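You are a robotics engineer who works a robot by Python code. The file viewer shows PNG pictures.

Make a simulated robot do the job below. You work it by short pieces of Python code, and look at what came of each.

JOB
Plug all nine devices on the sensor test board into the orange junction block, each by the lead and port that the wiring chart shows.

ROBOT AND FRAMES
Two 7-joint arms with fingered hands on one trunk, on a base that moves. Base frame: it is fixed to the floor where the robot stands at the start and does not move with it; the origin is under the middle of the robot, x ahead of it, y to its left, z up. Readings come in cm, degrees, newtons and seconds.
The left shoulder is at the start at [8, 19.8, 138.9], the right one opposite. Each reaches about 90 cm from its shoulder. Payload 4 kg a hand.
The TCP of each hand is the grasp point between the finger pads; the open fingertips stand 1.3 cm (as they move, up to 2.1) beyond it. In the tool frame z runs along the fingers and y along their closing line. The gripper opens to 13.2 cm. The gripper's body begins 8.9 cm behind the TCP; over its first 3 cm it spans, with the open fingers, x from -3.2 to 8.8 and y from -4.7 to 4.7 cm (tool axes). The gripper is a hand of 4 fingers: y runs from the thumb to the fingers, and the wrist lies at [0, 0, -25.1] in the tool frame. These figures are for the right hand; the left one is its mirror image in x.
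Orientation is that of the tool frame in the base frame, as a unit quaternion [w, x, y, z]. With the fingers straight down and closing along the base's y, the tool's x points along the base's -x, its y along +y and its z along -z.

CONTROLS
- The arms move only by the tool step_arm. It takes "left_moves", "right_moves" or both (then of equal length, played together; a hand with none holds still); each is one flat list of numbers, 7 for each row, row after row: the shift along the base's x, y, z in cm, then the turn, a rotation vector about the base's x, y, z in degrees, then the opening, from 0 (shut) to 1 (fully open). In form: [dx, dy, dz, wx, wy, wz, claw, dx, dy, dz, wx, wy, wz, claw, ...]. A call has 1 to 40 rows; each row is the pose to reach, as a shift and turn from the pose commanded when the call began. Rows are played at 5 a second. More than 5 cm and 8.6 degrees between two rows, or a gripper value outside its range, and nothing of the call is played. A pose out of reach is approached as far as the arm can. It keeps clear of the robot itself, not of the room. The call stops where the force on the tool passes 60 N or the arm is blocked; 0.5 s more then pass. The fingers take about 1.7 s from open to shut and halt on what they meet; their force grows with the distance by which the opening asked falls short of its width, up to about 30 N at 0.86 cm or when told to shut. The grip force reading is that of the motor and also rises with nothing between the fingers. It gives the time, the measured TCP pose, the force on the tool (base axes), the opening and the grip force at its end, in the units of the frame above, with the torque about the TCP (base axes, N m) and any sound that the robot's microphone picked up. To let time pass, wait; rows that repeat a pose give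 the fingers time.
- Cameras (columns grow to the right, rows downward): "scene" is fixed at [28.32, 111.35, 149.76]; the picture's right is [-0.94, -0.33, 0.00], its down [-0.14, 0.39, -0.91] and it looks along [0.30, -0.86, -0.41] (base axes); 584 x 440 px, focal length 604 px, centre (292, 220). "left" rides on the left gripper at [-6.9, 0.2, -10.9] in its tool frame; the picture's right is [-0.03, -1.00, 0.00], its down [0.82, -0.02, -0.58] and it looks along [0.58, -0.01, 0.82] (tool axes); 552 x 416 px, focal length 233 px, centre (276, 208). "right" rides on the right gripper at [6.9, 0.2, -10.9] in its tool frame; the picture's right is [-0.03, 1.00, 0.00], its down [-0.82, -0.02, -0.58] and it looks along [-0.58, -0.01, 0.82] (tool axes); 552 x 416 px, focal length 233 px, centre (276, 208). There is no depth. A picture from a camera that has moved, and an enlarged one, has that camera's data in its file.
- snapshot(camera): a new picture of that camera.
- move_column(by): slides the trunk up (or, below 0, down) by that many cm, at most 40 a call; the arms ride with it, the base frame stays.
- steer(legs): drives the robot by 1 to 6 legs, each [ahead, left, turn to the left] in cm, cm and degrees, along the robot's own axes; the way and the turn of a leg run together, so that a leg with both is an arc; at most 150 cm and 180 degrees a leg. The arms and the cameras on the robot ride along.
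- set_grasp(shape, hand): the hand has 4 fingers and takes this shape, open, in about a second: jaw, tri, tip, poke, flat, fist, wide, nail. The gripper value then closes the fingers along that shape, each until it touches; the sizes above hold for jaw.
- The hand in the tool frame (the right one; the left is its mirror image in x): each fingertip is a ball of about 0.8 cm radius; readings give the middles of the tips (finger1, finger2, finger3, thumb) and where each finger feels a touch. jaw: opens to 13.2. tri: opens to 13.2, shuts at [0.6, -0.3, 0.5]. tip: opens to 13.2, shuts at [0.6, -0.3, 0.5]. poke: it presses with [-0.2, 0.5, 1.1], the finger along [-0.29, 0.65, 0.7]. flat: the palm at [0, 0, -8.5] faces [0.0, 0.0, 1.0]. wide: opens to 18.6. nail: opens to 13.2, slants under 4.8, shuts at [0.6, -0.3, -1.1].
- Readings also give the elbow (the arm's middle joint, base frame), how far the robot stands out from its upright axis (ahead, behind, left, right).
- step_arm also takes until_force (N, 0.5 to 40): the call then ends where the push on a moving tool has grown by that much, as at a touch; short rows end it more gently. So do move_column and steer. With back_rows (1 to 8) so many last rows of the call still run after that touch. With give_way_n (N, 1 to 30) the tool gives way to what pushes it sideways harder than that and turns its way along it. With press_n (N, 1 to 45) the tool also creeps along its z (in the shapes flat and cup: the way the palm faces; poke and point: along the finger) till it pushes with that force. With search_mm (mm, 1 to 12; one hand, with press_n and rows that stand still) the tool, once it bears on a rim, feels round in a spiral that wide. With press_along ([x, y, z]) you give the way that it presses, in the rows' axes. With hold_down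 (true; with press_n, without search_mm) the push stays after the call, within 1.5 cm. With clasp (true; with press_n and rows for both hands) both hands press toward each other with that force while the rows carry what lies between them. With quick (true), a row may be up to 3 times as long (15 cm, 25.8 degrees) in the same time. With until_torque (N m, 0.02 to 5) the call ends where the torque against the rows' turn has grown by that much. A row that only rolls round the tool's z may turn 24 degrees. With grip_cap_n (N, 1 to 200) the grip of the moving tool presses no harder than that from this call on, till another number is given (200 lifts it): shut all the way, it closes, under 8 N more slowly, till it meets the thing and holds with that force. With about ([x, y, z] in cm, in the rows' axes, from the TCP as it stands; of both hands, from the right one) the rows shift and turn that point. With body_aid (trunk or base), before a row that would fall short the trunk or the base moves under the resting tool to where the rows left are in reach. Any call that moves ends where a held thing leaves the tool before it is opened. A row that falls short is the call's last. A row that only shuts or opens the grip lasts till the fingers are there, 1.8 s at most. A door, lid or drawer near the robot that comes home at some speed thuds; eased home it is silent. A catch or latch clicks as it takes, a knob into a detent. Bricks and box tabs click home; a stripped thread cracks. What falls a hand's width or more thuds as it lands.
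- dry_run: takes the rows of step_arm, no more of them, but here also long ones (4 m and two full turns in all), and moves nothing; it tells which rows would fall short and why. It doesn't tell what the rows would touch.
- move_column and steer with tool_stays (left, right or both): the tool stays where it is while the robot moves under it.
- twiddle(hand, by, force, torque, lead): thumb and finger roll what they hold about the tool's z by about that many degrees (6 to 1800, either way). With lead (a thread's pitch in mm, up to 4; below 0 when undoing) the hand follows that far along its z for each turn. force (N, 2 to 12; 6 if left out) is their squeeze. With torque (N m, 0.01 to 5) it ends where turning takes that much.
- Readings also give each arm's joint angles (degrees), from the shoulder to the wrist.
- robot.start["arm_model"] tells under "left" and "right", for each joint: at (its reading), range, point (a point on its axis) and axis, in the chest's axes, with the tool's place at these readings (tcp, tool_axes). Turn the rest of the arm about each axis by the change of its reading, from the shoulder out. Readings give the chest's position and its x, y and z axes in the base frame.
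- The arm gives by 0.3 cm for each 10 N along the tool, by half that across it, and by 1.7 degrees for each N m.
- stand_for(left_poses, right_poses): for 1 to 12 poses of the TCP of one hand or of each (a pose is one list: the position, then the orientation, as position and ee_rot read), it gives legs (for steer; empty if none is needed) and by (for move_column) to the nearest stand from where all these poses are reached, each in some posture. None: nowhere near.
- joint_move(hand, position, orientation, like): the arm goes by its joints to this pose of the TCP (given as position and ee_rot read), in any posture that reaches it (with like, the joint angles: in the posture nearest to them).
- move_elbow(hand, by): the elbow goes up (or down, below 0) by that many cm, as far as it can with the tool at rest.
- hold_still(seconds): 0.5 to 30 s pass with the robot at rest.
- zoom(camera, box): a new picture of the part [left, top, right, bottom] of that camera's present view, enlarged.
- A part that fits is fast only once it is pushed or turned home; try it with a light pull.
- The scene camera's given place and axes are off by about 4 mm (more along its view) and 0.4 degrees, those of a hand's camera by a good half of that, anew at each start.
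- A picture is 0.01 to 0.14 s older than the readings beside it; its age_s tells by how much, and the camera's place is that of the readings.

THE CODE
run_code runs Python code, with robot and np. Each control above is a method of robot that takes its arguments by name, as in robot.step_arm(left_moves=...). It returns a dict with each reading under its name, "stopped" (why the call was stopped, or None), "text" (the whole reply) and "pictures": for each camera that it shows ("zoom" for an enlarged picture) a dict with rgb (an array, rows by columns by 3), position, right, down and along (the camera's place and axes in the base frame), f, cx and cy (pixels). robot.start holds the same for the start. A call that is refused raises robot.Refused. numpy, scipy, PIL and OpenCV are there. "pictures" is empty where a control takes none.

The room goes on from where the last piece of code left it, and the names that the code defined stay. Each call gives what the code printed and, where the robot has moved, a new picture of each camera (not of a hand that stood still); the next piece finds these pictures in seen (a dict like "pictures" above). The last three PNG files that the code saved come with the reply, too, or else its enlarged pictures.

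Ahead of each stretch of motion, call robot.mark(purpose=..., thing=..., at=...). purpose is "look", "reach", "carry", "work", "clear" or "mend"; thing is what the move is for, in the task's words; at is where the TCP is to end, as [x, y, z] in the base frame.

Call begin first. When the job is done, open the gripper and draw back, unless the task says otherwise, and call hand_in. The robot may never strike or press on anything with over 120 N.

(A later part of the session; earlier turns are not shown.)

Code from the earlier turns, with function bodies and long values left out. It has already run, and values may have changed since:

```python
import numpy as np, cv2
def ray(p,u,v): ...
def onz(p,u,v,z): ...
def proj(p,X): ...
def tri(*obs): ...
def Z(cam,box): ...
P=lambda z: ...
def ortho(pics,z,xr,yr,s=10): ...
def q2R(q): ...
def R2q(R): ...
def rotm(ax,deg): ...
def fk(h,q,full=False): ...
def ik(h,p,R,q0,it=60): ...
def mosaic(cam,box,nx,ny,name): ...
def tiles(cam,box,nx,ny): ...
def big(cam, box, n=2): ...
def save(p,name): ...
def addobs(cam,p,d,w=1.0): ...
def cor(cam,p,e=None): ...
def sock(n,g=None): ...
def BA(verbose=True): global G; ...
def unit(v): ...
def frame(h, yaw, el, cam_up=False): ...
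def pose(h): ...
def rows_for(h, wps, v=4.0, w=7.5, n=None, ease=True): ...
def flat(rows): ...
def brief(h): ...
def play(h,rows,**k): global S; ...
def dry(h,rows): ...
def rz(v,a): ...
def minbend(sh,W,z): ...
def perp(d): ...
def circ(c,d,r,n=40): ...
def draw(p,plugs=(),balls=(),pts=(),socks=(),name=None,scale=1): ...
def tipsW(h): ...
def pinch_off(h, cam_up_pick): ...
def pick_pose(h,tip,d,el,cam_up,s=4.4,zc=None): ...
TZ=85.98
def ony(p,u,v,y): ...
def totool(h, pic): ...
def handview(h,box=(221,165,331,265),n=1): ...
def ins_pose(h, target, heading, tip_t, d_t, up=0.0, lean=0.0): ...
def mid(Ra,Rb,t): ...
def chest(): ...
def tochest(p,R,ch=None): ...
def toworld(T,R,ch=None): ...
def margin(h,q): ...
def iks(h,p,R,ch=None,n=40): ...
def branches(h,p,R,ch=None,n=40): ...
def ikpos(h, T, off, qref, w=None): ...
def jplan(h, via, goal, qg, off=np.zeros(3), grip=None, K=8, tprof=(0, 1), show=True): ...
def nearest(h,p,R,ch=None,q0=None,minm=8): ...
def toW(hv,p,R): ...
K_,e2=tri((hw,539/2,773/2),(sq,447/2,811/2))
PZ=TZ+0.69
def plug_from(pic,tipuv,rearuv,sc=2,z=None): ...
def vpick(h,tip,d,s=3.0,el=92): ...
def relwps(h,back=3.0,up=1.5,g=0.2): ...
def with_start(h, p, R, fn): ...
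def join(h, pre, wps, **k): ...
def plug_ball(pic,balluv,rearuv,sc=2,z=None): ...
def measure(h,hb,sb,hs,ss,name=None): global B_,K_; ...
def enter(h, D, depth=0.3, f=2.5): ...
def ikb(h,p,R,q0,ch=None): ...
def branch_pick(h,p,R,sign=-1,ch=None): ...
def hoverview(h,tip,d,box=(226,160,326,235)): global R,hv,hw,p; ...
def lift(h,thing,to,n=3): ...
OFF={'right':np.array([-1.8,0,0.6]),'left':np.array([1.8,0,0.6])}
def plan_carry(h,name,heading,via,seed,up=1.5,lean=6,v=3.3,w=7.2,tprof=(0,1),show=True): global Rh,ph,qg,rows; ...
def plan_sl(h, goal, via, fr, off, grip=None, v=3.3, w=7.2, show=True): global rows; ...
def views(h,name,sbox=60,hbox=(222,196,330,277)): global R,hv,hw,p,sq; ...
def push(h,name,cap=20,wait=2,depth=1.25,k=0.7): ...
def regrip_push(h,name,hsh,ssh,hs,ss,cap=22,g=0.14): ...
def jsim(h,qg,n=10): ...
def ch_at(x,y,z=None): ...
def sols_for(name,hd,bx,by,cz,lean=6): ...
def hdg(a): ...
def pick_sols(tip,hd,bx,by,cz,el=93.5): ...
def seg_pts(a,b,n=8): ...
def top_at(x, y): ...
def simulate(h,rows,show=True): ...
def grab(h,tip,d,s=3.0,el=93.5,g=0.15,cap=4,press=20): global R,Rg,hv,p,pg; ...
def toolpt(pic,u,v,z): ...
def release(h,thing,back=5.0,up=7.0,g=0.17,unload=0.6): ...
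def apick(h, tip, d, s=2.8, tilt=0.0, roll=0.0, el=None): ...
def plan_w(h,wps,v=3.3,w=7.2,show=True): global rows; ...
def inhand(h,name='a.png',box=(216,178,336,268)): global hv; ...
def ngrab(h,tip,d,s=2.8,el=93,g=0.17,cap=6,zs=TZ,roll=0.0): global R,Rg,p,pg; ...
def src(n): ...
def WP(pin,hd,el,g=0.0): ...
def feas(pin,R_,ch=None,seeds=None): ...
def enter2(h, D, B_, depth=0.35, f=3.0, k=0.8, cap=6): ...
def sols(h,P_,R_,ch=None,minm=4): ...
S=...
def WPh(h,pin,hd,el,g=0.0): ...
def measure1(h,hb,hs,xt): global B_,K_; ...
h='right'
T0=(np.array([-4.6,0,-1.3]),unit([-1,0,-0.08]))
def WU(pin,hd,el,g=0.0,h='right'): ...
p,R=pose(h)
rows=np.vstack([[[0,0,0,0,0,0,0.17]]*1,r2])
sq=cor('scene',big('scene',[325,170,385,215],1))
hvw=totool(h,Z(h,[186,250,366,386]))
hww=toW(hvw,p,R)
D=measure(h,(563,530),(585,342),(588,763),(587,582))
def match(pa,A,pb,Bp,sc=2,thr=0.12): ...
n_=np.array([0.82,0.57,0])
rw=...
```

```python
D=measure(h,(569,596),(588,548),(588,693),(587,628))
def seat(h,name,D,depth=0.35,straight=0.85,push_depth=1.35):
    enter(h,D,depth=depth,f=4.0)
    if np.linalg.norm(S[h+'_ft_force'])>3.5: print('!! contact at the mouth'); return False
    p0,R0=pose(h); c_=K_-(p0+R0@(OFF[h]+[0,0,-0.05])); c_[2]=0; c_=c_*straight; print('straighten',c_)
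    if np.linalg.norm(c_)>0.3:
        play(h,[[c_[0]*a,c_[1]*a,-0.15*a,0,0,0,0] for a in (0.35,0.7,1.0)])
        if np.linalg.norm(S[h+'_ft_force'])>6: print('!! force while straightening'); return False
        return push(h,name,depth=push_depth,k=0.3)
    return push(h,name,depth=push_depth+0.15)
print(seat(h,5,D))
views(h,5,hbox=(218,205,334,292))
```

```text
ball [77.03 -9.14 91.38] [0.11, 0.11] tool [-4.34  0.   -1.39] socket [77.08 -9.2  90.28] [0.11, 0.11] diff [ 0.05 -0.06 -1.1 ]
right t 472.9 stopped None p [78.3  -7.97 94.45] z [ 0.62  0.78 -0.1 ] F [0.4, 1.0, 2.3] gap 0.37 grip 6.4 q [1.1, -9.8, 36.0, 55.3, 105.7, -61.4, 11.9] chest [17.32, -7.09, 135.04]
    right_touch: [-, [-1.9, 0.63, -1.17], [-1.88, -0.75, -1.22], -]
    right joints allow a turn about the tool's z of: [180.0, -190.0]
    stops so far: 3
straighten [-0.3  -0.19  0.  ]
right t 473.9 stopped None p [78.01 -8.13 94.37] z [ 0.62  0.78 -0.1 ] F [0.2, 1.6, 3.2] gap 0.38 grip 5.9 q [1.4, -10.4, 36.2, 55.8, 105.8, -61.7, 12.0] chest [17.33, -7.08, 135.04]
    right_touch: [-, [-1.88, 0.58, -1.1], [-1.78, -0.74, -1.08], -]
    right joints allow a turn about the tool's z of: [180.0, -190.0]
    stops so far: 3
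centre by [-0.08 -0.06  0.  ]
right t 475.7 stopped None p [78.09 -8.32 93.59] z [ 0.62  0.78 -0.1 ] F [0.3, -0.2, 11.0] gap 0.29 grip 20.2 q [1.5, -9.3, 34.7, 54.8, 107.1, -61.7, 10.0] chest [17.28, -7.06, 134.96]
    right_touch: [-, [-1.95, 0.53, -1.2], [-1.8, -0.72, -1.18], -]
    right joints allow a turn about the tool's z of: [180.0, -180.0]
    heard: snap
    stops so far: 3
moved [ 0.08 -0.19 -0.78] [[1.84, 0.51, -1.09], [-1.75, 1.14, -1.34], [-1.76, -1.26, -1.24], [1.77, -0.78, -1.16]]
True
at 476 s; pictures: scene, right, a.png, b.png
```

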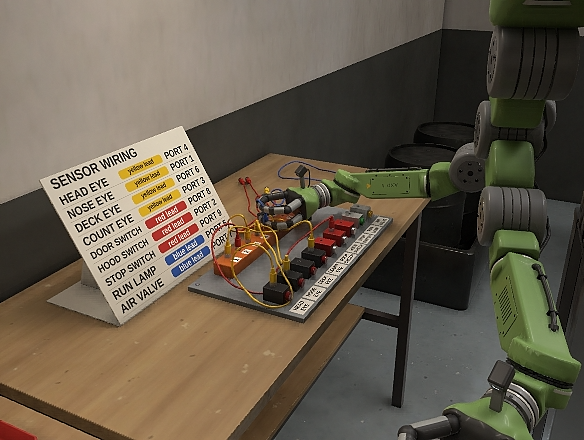

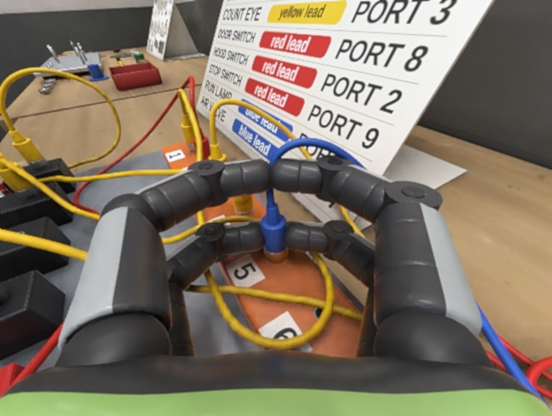

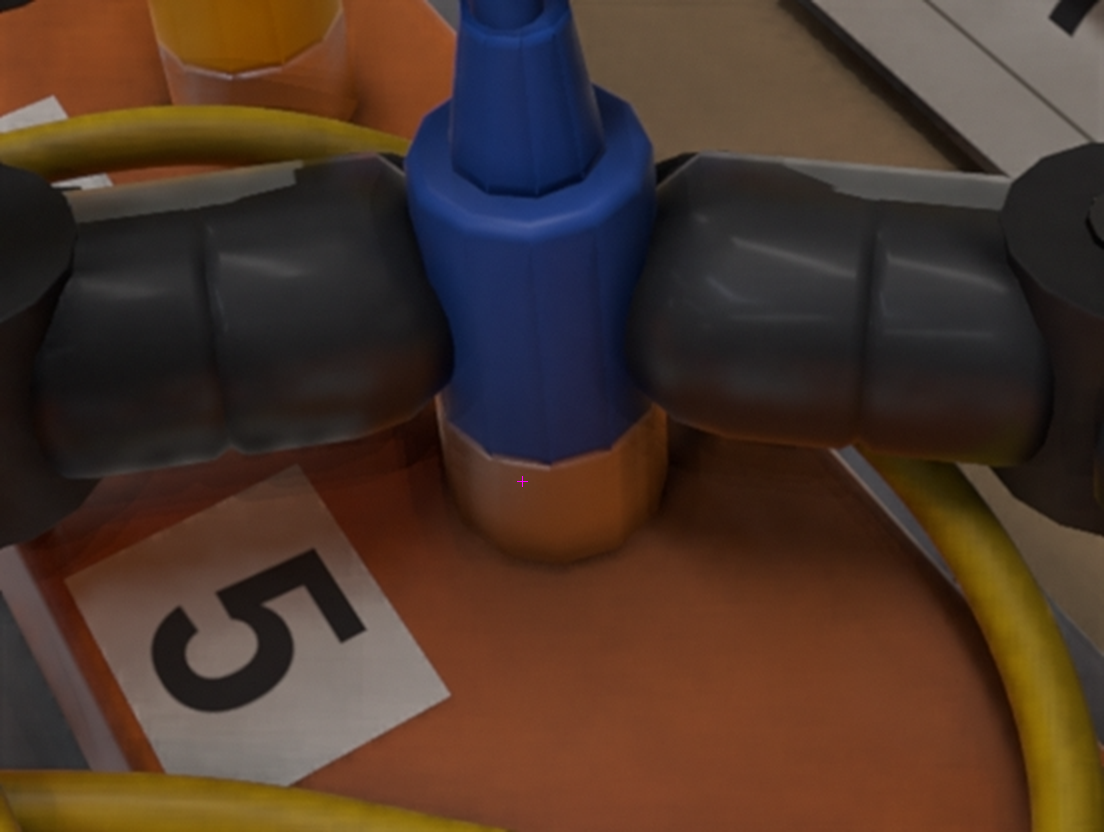

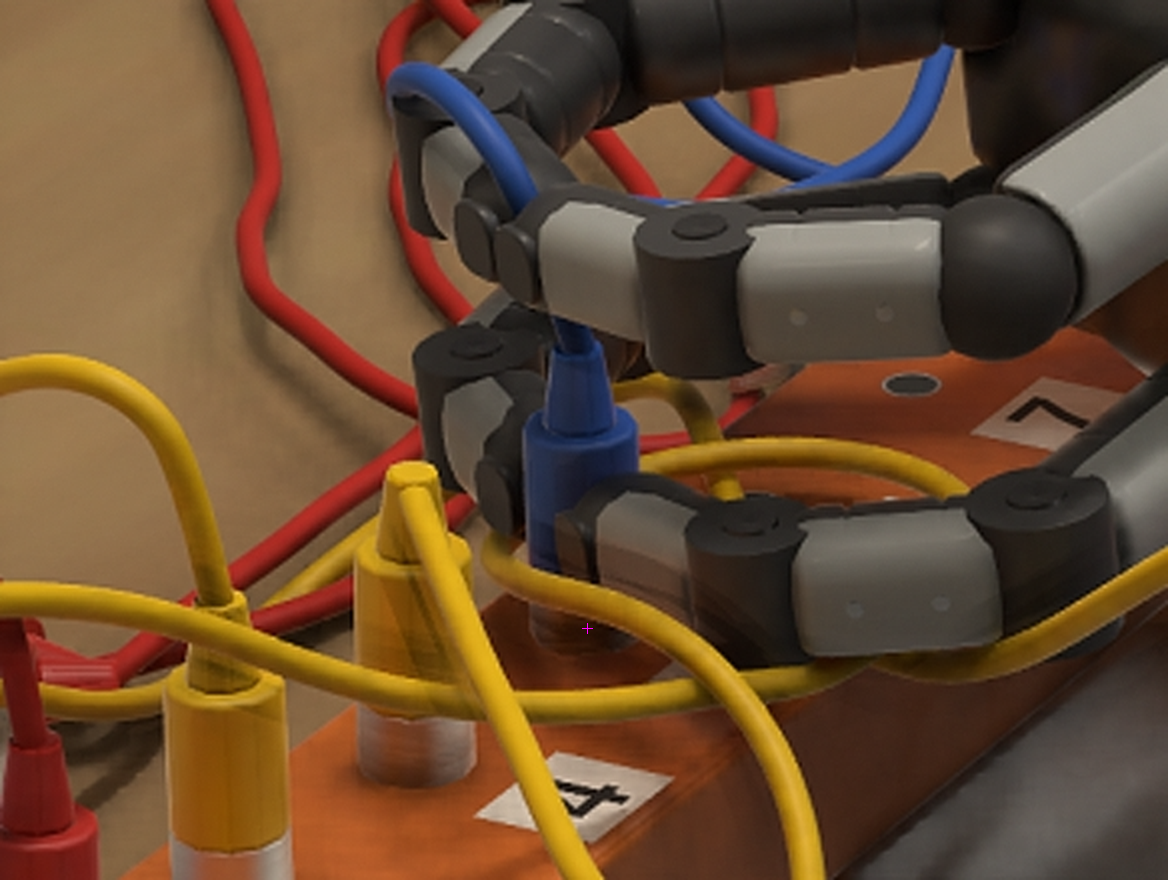

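```python
release(h,'blue plug in port 5',back=5.5,up=10.0,unload=0.7)
Hb=cor('right',big('right',[0,0,552,416],2)); save(Hb,'a.png')
Sb=cor('scene',big('scene',[215,140,405,283],2)); save(Sb,'b.png')
```

```text
right t 477.7 stopped None p [ 74.33 -12.6  103.66] z [ 0.62  0.78 -0.1 ] F [0.6, -0.2, 0.6] gap 2.27 grip 0.1 q [9.0, -25.6, 50.6, 71.9, 99.8, -72.8, 33.0] chest [17.46, -7.1, 135.01]
    right joints allow a turn about the tool's z of: [150.0, -210.0]
    stops so far: 3
at 478 s; pictures: scene, right, a.png, b.png
```

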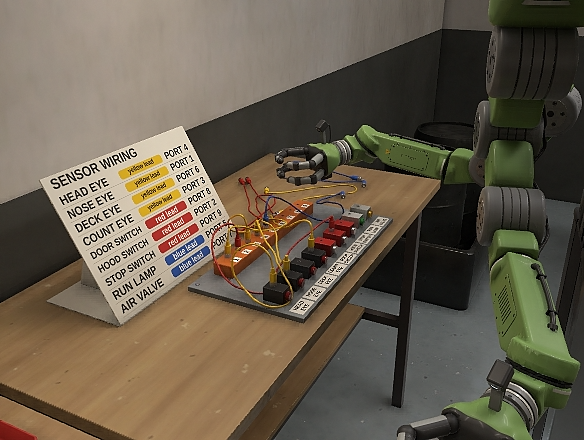

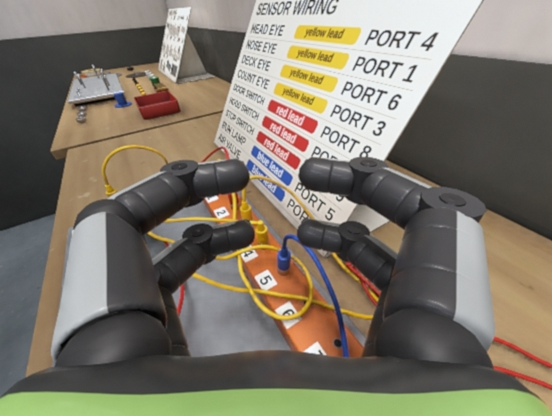

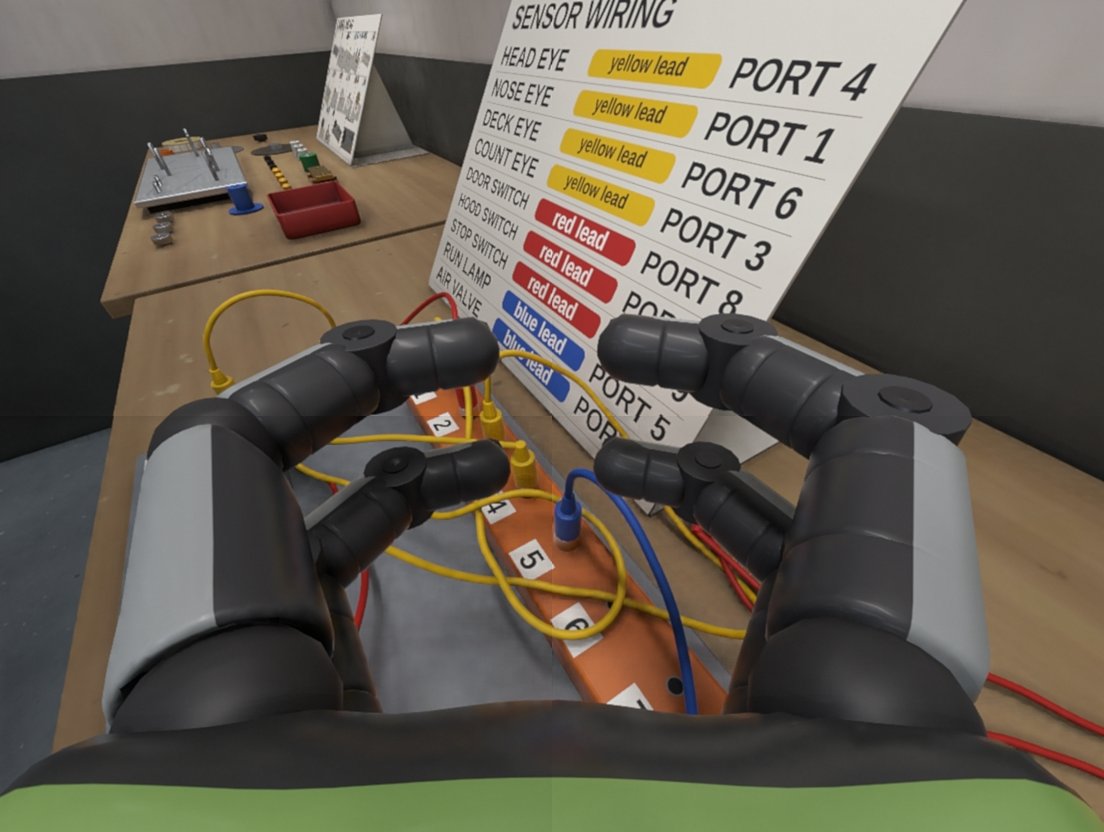

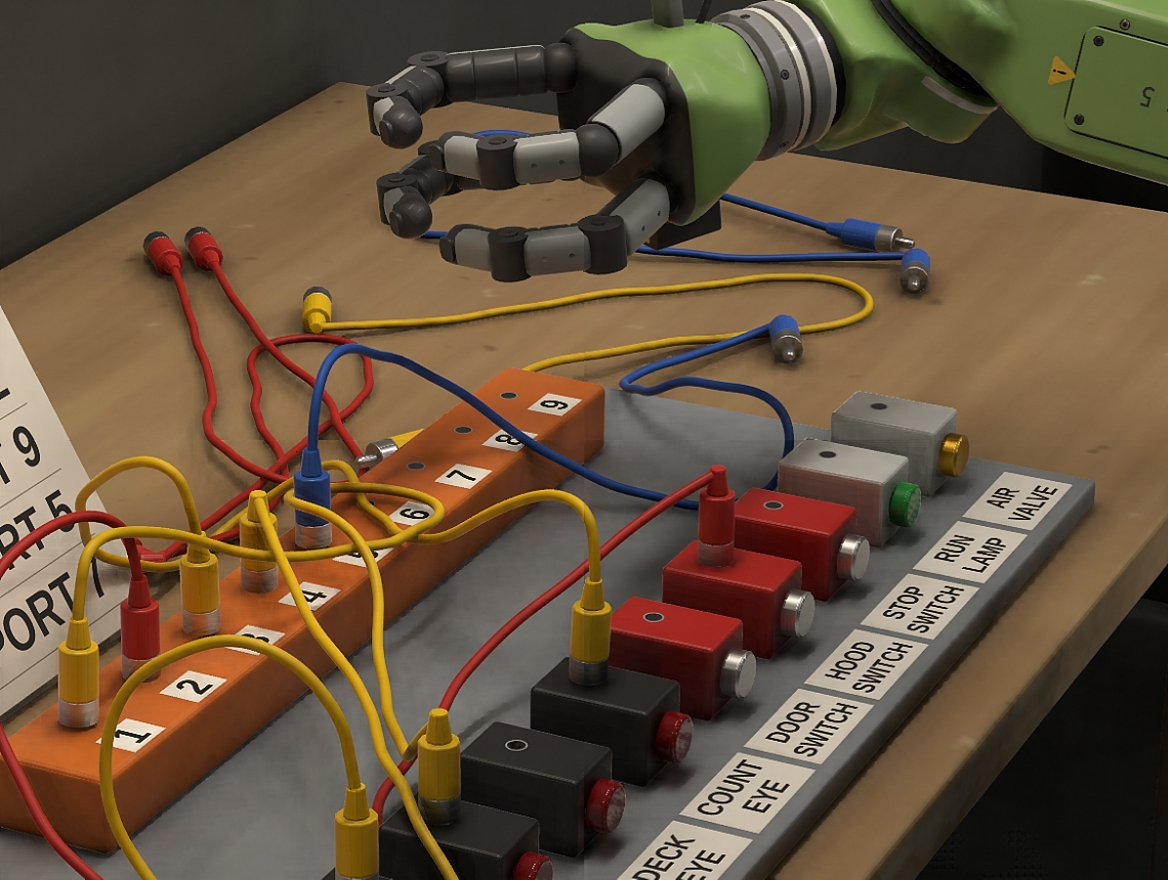

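```python
p,R=pose(h); Rv=frame(h,232,92,False)
robot.mark(purpose='reach',thing='blue lead (port 5), its other end for RUN LAMP',at=[72.0,-40.0,86.5])
wps=[([73.5,-24,104],mid(R,Rv,0.45),0.16),([72.5,-36,99],mid(R,Rv,0.92),0.15),([72,-39,94],Rv,0.15)]
if plan_w(h,wps,v=4.0,w=7.6): play(h,rows)
Hb=cor('right',big('right',[96,0,456,271],2)); save(Hb,'a.png')
ortho([Hb],TZ+0.7,(58,88),(-55,-22),s=30).save('b.png')
sq=cor('scene',big('scene',[300,175,370,228],2)); save(sq,'c.png')
```

```text
3 [ 74.  -17.7 103.9] wrist [ 60. -36. 114.] elb [ 30. -28. 108.] [ 15 -26  61  72  88 -91  53] 
6 [ 73.4 -24.8 104. ] wrist [ 63. -39. 122.] elb [ 35. -30. 112.] [  18  -19   71   63   81 -117   72] 
9 [ 72.9 -32.  101.6] wrist [ 67. -39. 125.] elb [ 39. -31. 115.] [  17   -7   73   49   72 -136   80] 
12 [ 72.1 -38.2  95.6] wrist [ 71. -40. 121.] elb [ 42. -31. 114.] [  16    3   61   45   56 -137   76] 
13 [ 72. -39.  94.] wrist [ 71. -40. 119.] elb [ 42. -32. 114.] [  16    4   57   45   52 -135   73] 
13 rows every row is in reach
right t 481.5 stopped None p [ 72.11 -39.07  93.88] z [ 0.02  0.03 -1.  ] F [-0.1, -0.6, -0.6] gap 2.01 grip 0.0 q [15.5, 3.3, 60.1, 42.8, 51.5, -133.7, 72.5] chest [17.5, -7.12, 135.01]
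    right joints allow a turn about the tool's z of: [110.0, -270.0]
    stops so far: 3
at 481 s; pictures: scene, right, a.png, b.png, c.png
```

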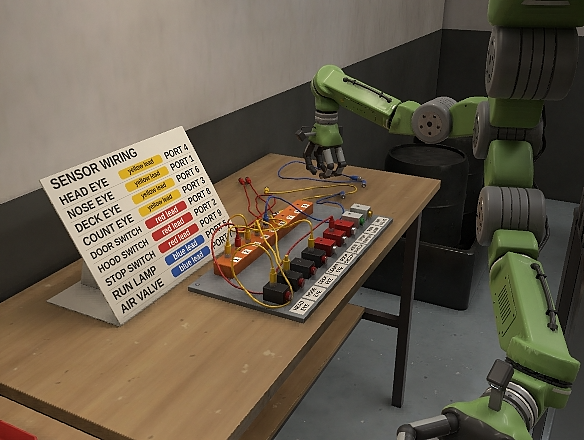

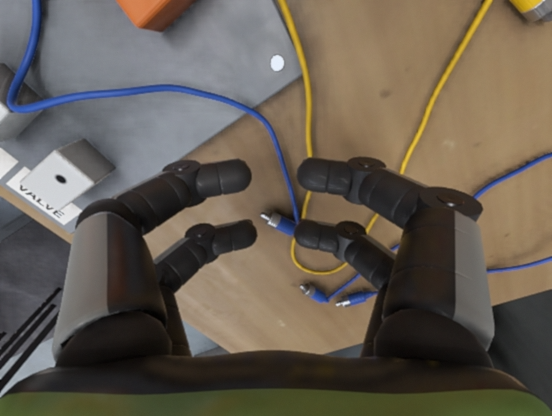

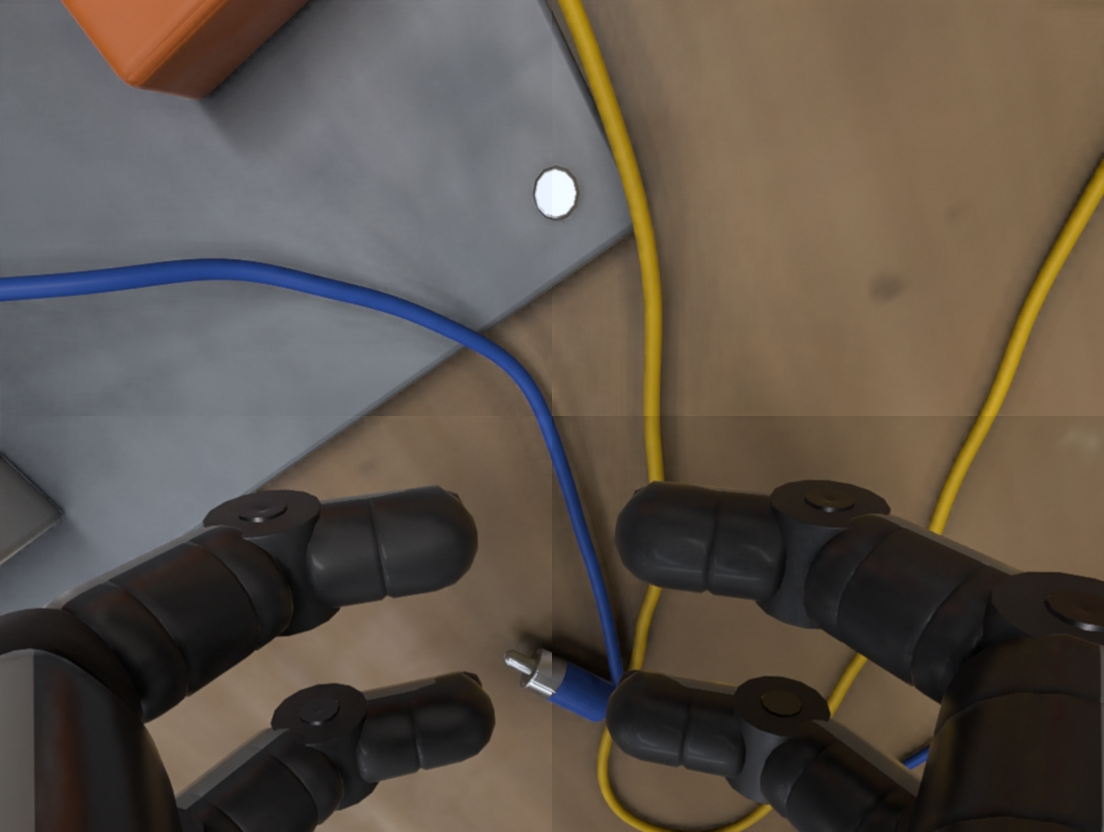

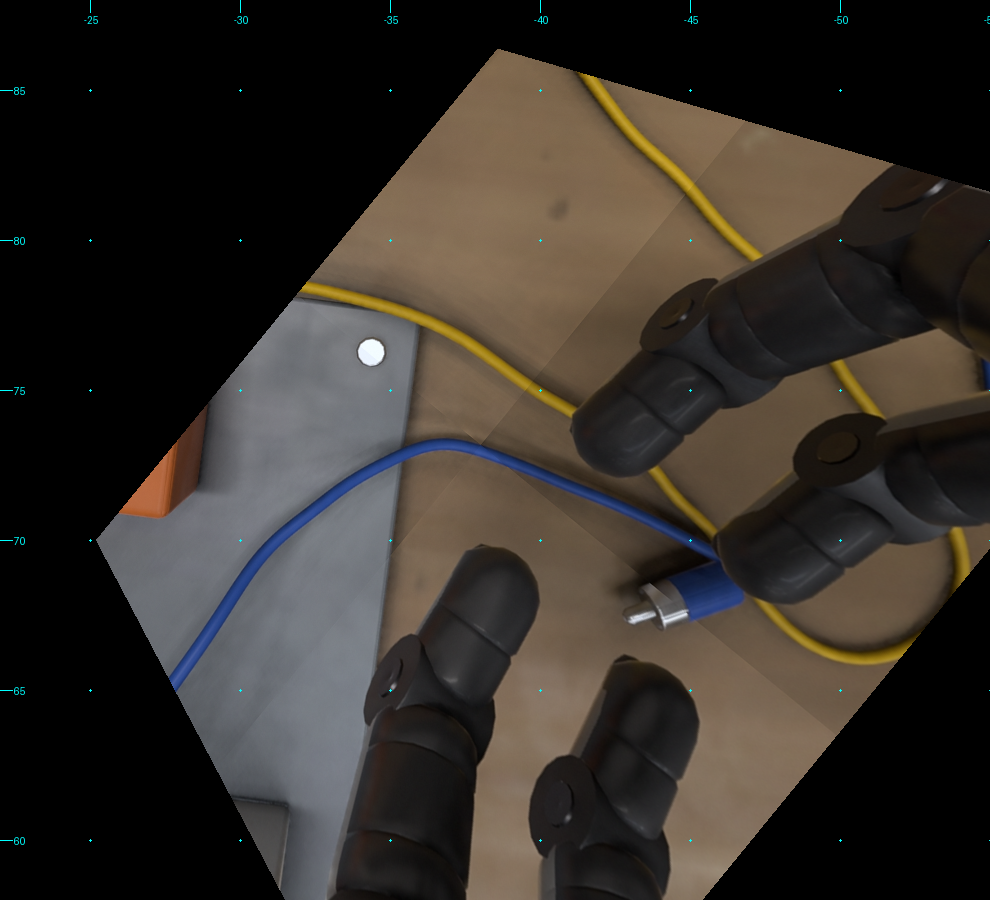

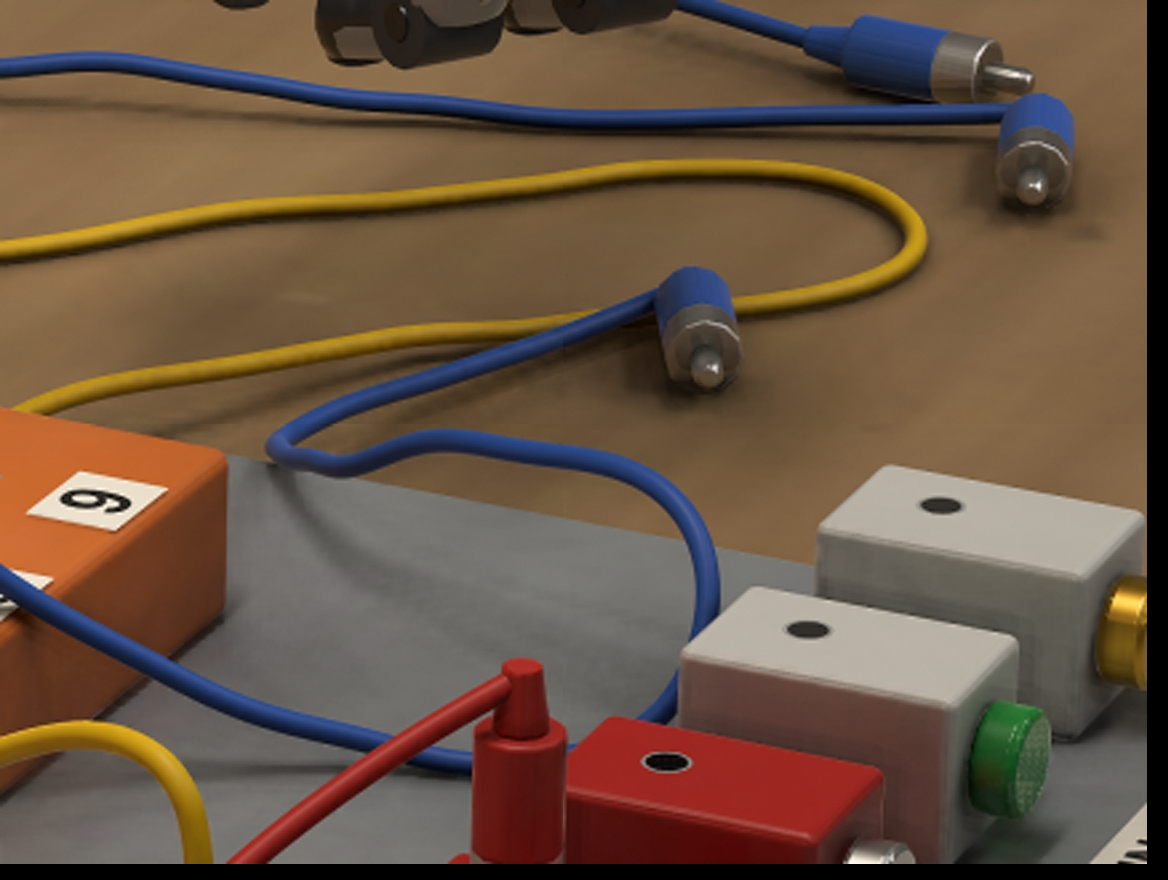

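```python
match(Hb,[(520,375),(548,430),(570,495),(592,570),(612,650)],sq,[(275,445),(300,422),(360,398),(450,372),(550,338),(655,298)],sc=1)
print('Y2'); match(Hb,[(650,260),(654,380),(655,470),(645,620)],sq,[(20,410),(100,385),(250,362),(420,335),(560,322),(740,306)],sc=1)
```

```text
(520, 375) [[73.2, -36.7, 86.8], [73.2, -36.7, 86.9], [73.2, -36.7, 86.9]]
(548, 430) [[73.0, -38.1, 86.8], [72.9, -38.2, 86.8]]
(570, 495) [[72.2, -39.9, 86.7], [72.2, -39.9, 86.7]]
(592, 570) [[71.2, -42.2, 86.5]]
(612, 650) [[70.0, -44.9, 86.4]]
Y2
(650, 260) [[77.1, -36.6, 87.2]]
(654, 380) [[75.7, -38.8, 87.0]]
(655, 470) [[74.4, -40.8, 86.8]]
(645, 620) [[71.4, -44.7, 86.3]]
at 481 s; pictures: none, as the robot has not moved
```

```python
def cordgrab(h,pt,hd_,el=100,g=0.10,zs=TZ,thing=''):
    Rg=frame(h,hd_,el,False); pg=np.array([pt[0],pt[1],zs+0.75])-Rg@OFF[h]
    if not plan_w(h,[(pg+[0,0,2.2],Rg,g),(pg+[0,0,0.45],Rg,g)],v=1.8,show=False): return False
    play(h,rows)
    if abs(S[h+'_ft_force'][2])>4 or S['stopped']: return False
    play(h,[[0,0,0,0,0,0,g]]*2+[[0,0,0,0,0,0,0.0]]*6,press_n=3,press_along=[0,0,-1],grip_cap_n=8); print(pose(h)[0]-pg,S[h+'_fingertips']); return True
if cordgrab(h,(71.45,-41.6),246,el=100,g=0.10):
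    robot.mark(purpose='carry',thing='blue plug, by its cord, to lie straight on free table',at=[69.0,-41.0,88.0])
    if plan_w(h,[WU([70.5,-42,92],242,100),WU([66,-44,97.5],228,100),WU([61,-46.5,98.6],215,100)],v=2.0,show=False): play(h,rows)
sq=cor('scene',big('scene',[305,150,395,217],2)); save(sq,'c.png')
```

```text
6 rows every row is in reach
right t 483.1 stopped None p [ 72.21 -39.73  86.43] z [ 0.07  0.16 -0.99] F [0.4, -0.4, -0.2] gap 1.32 grip 0.0 q [20.4, 6.2, 46.1, 45.2, 50.5, -119.4, 45.4] chest [17.51, -7.15, 135.04]
    right joints allow a turn about the tool's z of: [130.0, -220.0]
    stops so far: 3
right t 485.3 stopped None p [ 72.3  -39.82  86.28] z [ 0.07  0.16 -0.99] F [1.3, 0.2, 1.7] gap 0.0 grip 8.5 q [20.4, 6.5, 45.6, 45.0, 50.0, -118.6, 44.9] chest [17.49, -7.14, 135.04]
    right joints allow a turn about the tool's z of: [140.0, -220.0]
    stops so far: 3
[ 0.05 -0.01  0.32] [[1.77, 0.58, -0.9], [-1.79, 0.9, -1.04], [-1.85, -0.61, -0.85], [1.79, -0.64, -0.9]]
11 rows every row is in reach
right t 488.0 stopped None p [ 62.51 -45.31  97.69] z [ 0.15  0.1  -0.98] F [-0.9, 0.4, -0.1] gap 0.0 grip 8.2 q [32.1, -22.7, 82.3, 52.8, 62.5, -138.1, 79.2] chest [17.35, -7.18, 134.93]
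    right joints allow a turn about the tool's z of: [100.0, -270.0]
    stops so far: 3
at 488 s; pictures: scene, right, c.png
```

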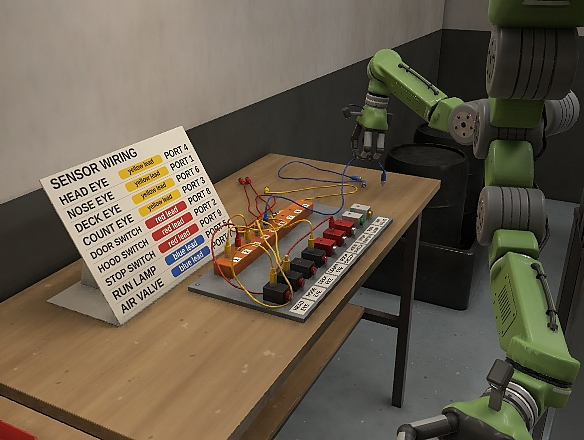

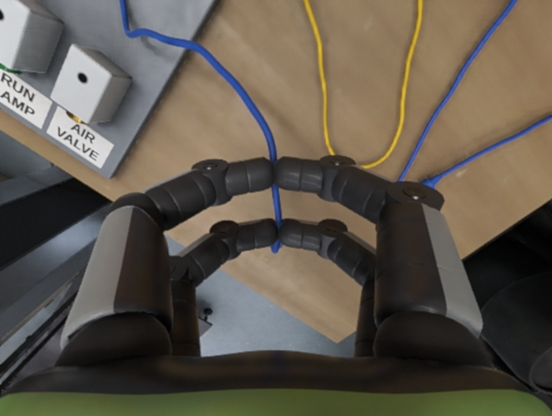

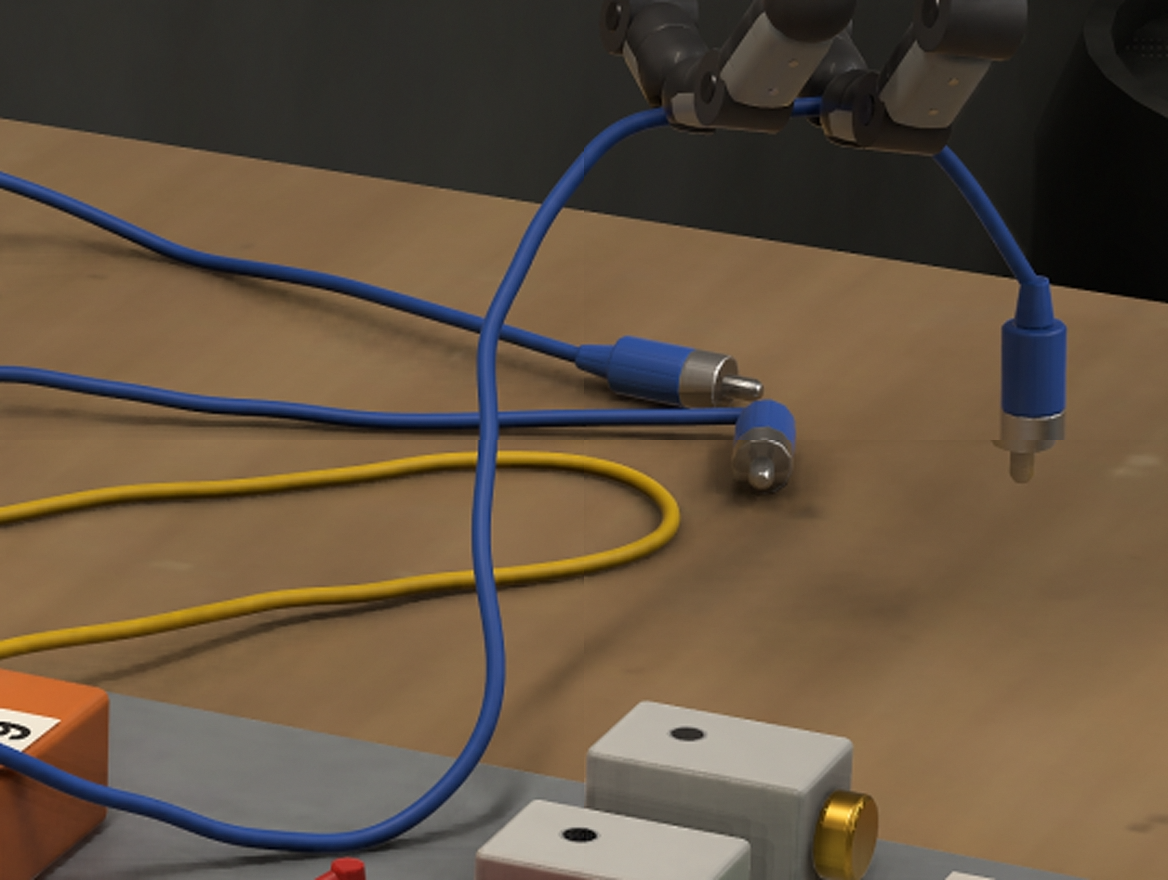

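```python
if plan_w(h,[WU([61.2,-46.3,95.4],215,100),WU([63,-45,94.0],215,100),WU([65.6,-43.2,91.2],215,100),WU([67,-42.2,87.6],215,100)],v=1.4,show=False): play(h,rows)
p,R=pose(h); sq=cor('scene',big('scene',[320,165,400,225],2)); save(sq,'c.png')
hv=totool(h,big(h,[196,215,356,336],1)); hw=toW(hv,p,R); draw(hw,name='a.png',scale=2)
```

```text
12 rows every row is in reach
right t 492.4 stopped None p [ 68.61 -40.96  86.83] z [ 0.13  0.1  -0.99] F [0.0, 0.1, 0.8] gap 0.0 grip 7.8 q [22.5, -9.6, 60.6, 47.6, 46.2, -114.8, 71.4] chest [17.4, -7.17, 134.93]
    right joints allow a turn about the tool's z of: [110.0, -250.0]
    stops so far: 3
at 492 s; pictures: scene, right, c.png, a.png
```

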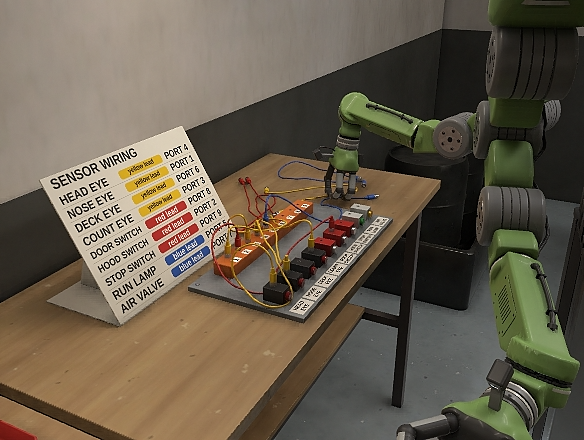

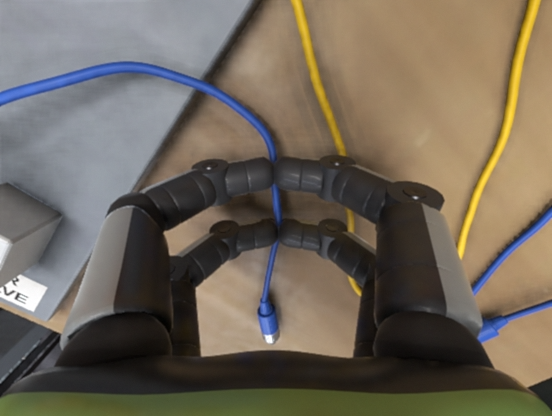

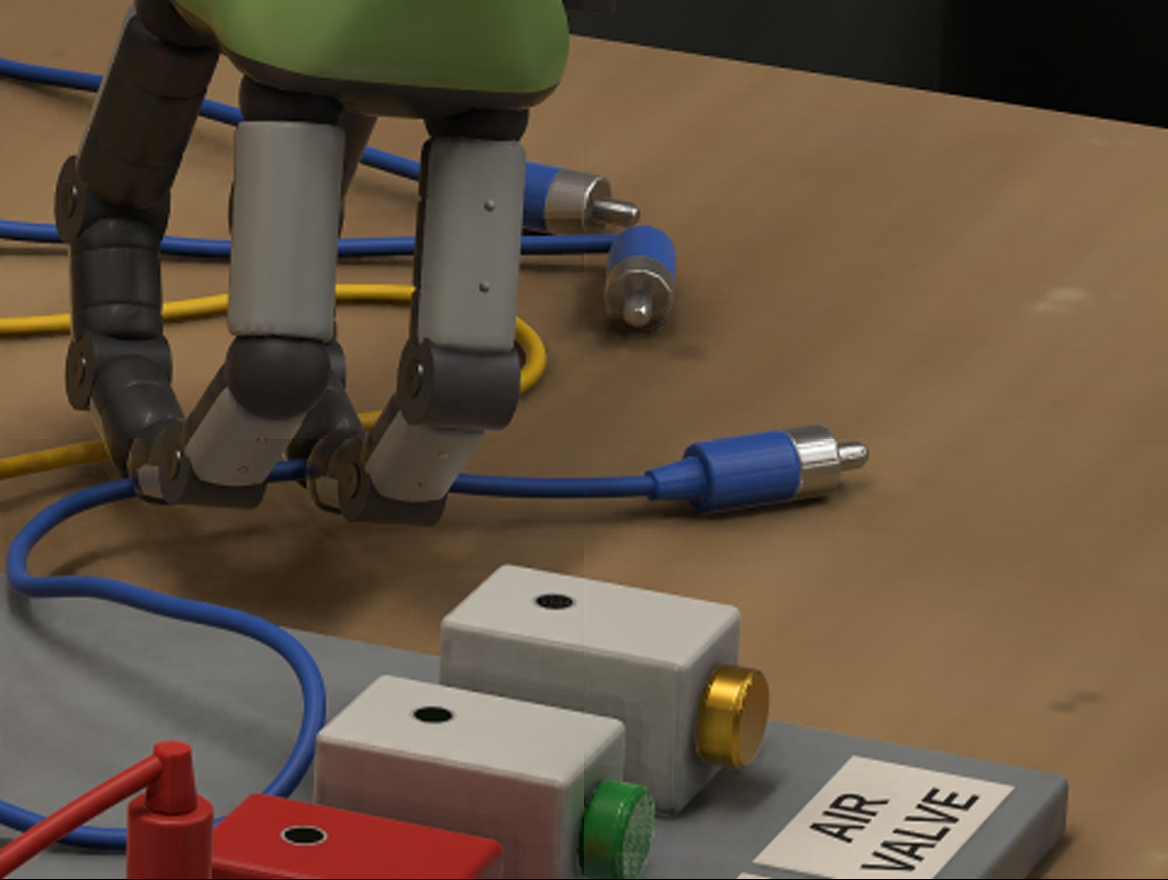

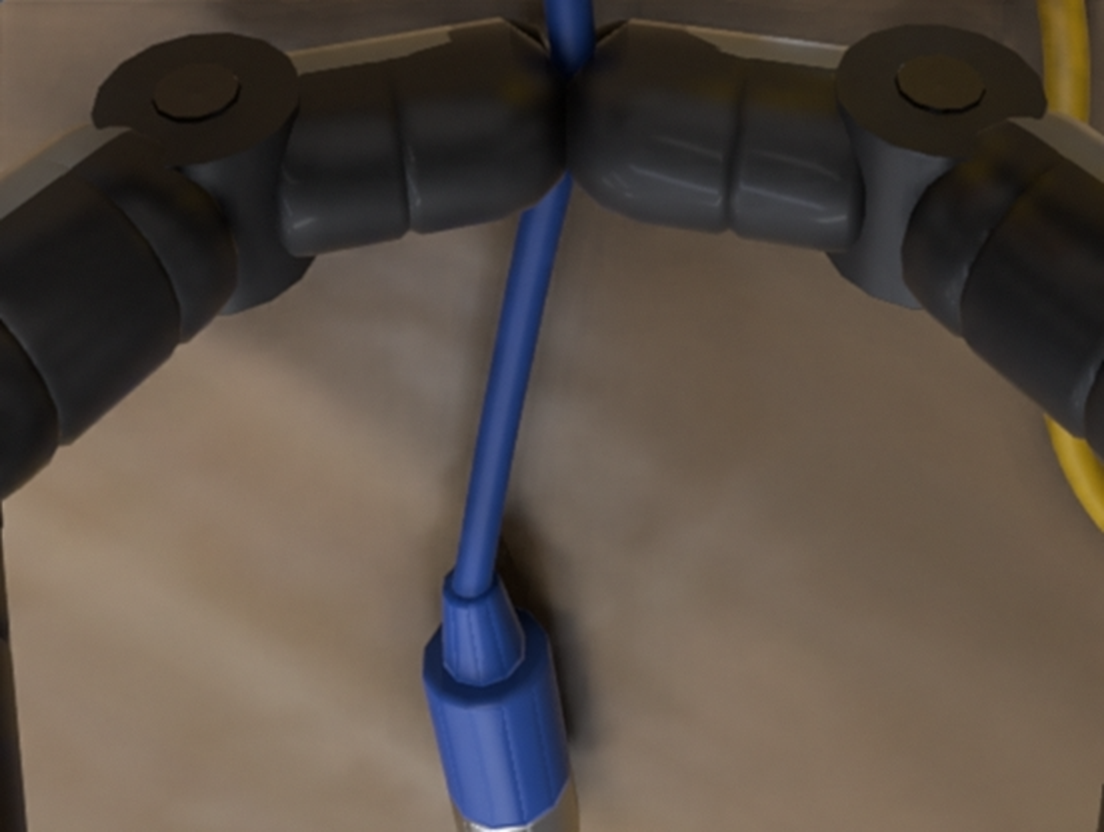

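```python
tB=onz(sq,857,453,PZ); rB=onz(sq,650,485,PZ); dB=unit(tB-rB); print(tB,rB,np.linalg.norm(tB-rB),np.degrees(np.arctan2(dB[1],dB[0])))
tB=(tB+rB)/2+dB*2.5; pg,Rg=apick(h,tB,dB,2.85,el=93)
for bx,by in ((17.4,-7),(9.5,-11),(6,-11),(6,-5),(3,-11)):
    ch=ch_at(bx,by); print((bx,by),'pick',[np.round(q).astype(int).tolist() for q in sols(h,pg,Rg,ch)][:1])
    for hd_ in (45,55,65):
        P_,R_=ins_pose(h,sock('RUN'),hd_,*T0,up=1,lean=9); print('   ',hd_,[np.round(q).astype(int).tolist() for q in sols(h,P_,R_,ch)][:2])
```

```text
[ 58.07 -47.77  86.67] [ 61.46 -44.76  86.67] 4.534089505041092 -138.472291939244
(17.4, -7) pick [[28, -18, 63, 54, 44, -121, 62]]
    45 [[37, -50, 66, 59, 117, -97, 15], [37, -36, 35, 84, 116, -98, 24]]
    55 [[37, -43, 70, 47, 121, -111, 20], [37, -30, 39, 75, 122, -112, 30]]
    65 [[37, -35, 73, 34, 125, -124, 24], [37, -24, 42, 65, 128, -126, 37]]
(9.5, -11) pick [[19, -2, 55, 43, 41, -116, 68]]
    45 [[21, -36, 56, 59, 112, -77, 12], [21, -24, 29, 81, 109, -78, 20]]
    55 [[23, -29, 59, 48, 116, -93, 16], [23, -33, 86, 13, 118, -93, 4]]
    65 [[24, -20, 60, 35, 120, -107, 20], [24, -11, 34, 61, 120, -107, 28]]
(6, -11) pick [[18, 8, 49, 37, 40, -113, 68]]
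    45 [[19, -28, 53, 55, 111, -75, 12], [19, -35, 87, 13, 119, -76, -4]]
    55 [[21, -20, 55, 44, 115, -90, 15], [21, -11, 29, 67, 113, -90, 23]]
    65 [[22, -10, 55, 31, 119, -104, 18], [22, 8, 4, 75, 119, -105, 31]]
(6, -5) pick [[24, 15, 44, 33, 39, -111, 60]]
    45 [[28, -24, 55, 47, 114, -86, 15], [28, -28, 81, 13, 118, -87, 2]]
    55 [[29, -14, 56, 35, 118, -101, 18], [29, 5, 4, 78, 117, -102, 30]]
    65 [[29, -3, 53, 22, 122, -114, 20], [29, 3, 30, 48, 123, -115, 29]]
(3, -11) pick [[17, 17, 43, 31, 38, -109, 67]]
    45 [[17, -21, 50, 51, 110, -73, 12], [17, 0, 3, 87, 106, -73, 22]]
    55 [[19, -13, 51, 40, 115, -88, 14], [19, 6, 3, 78, 112, -88, 25]]
    65 [[20, -2, 49, 27, 119, -102, 16], [20, 14, 3, 68, 118, -103, 28]]
at 492 s; pictures: none, as the robot has not moved
```

```python
robot.mark(purpose='reach',thing='blue lead plug (port 5) for RUN LAMP',at=list(map(float,pg)))
r2=rows_for(h,[(np.array([p[0]+0.6,p[1],pg[2]+3.4]),Rg,0.17)],v=1.2,w=7.8); r2[:,6]=0.17
play(h,np.vstack([[[0,0,0,0,0,0,0.17]],r2]))
d_=pg-pose(h)[0]; S=robot.steer(legs=[[float(d_[0]),float(d_[1]),0]]); brief(h)
hoverview(h,tB,dB,box=(206,140,346,245))
sq=cor('scene',big('scene',[320,165,400,225],2)); save(sq,'c.png')
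```

```text
right t 494.4 stopped None p [ 69.31 -40.99  88.93] z [ 0.04  0.03 -1.  ] F [-1.1, 0.8, 0.2] gap 2.12 grip 0.1 q [19.4, -4.7, 61.9, 43.2, 45.0, -122.3, 71.7] chest [17.53, -7.04, 135.01]
    right joints allow a turn about the tool's z of: [110.0, -260.0]
    stops so far: 3
right t 496.1 stopped None p [ 61.2  -44.86  89.23] z [ 0.04  0.04 -1.  ] F [0.5, -1.2, -0.7] gap 2.12 grip 0.1 q [19.4, -4.6, 61.9, 43.0, 45.1, -122.5, 71.5] chest [9.24, -11.09, 135.02]
    stops so far: 3
at 496 s; pictures: scene, right, left, a.png, c.png
```

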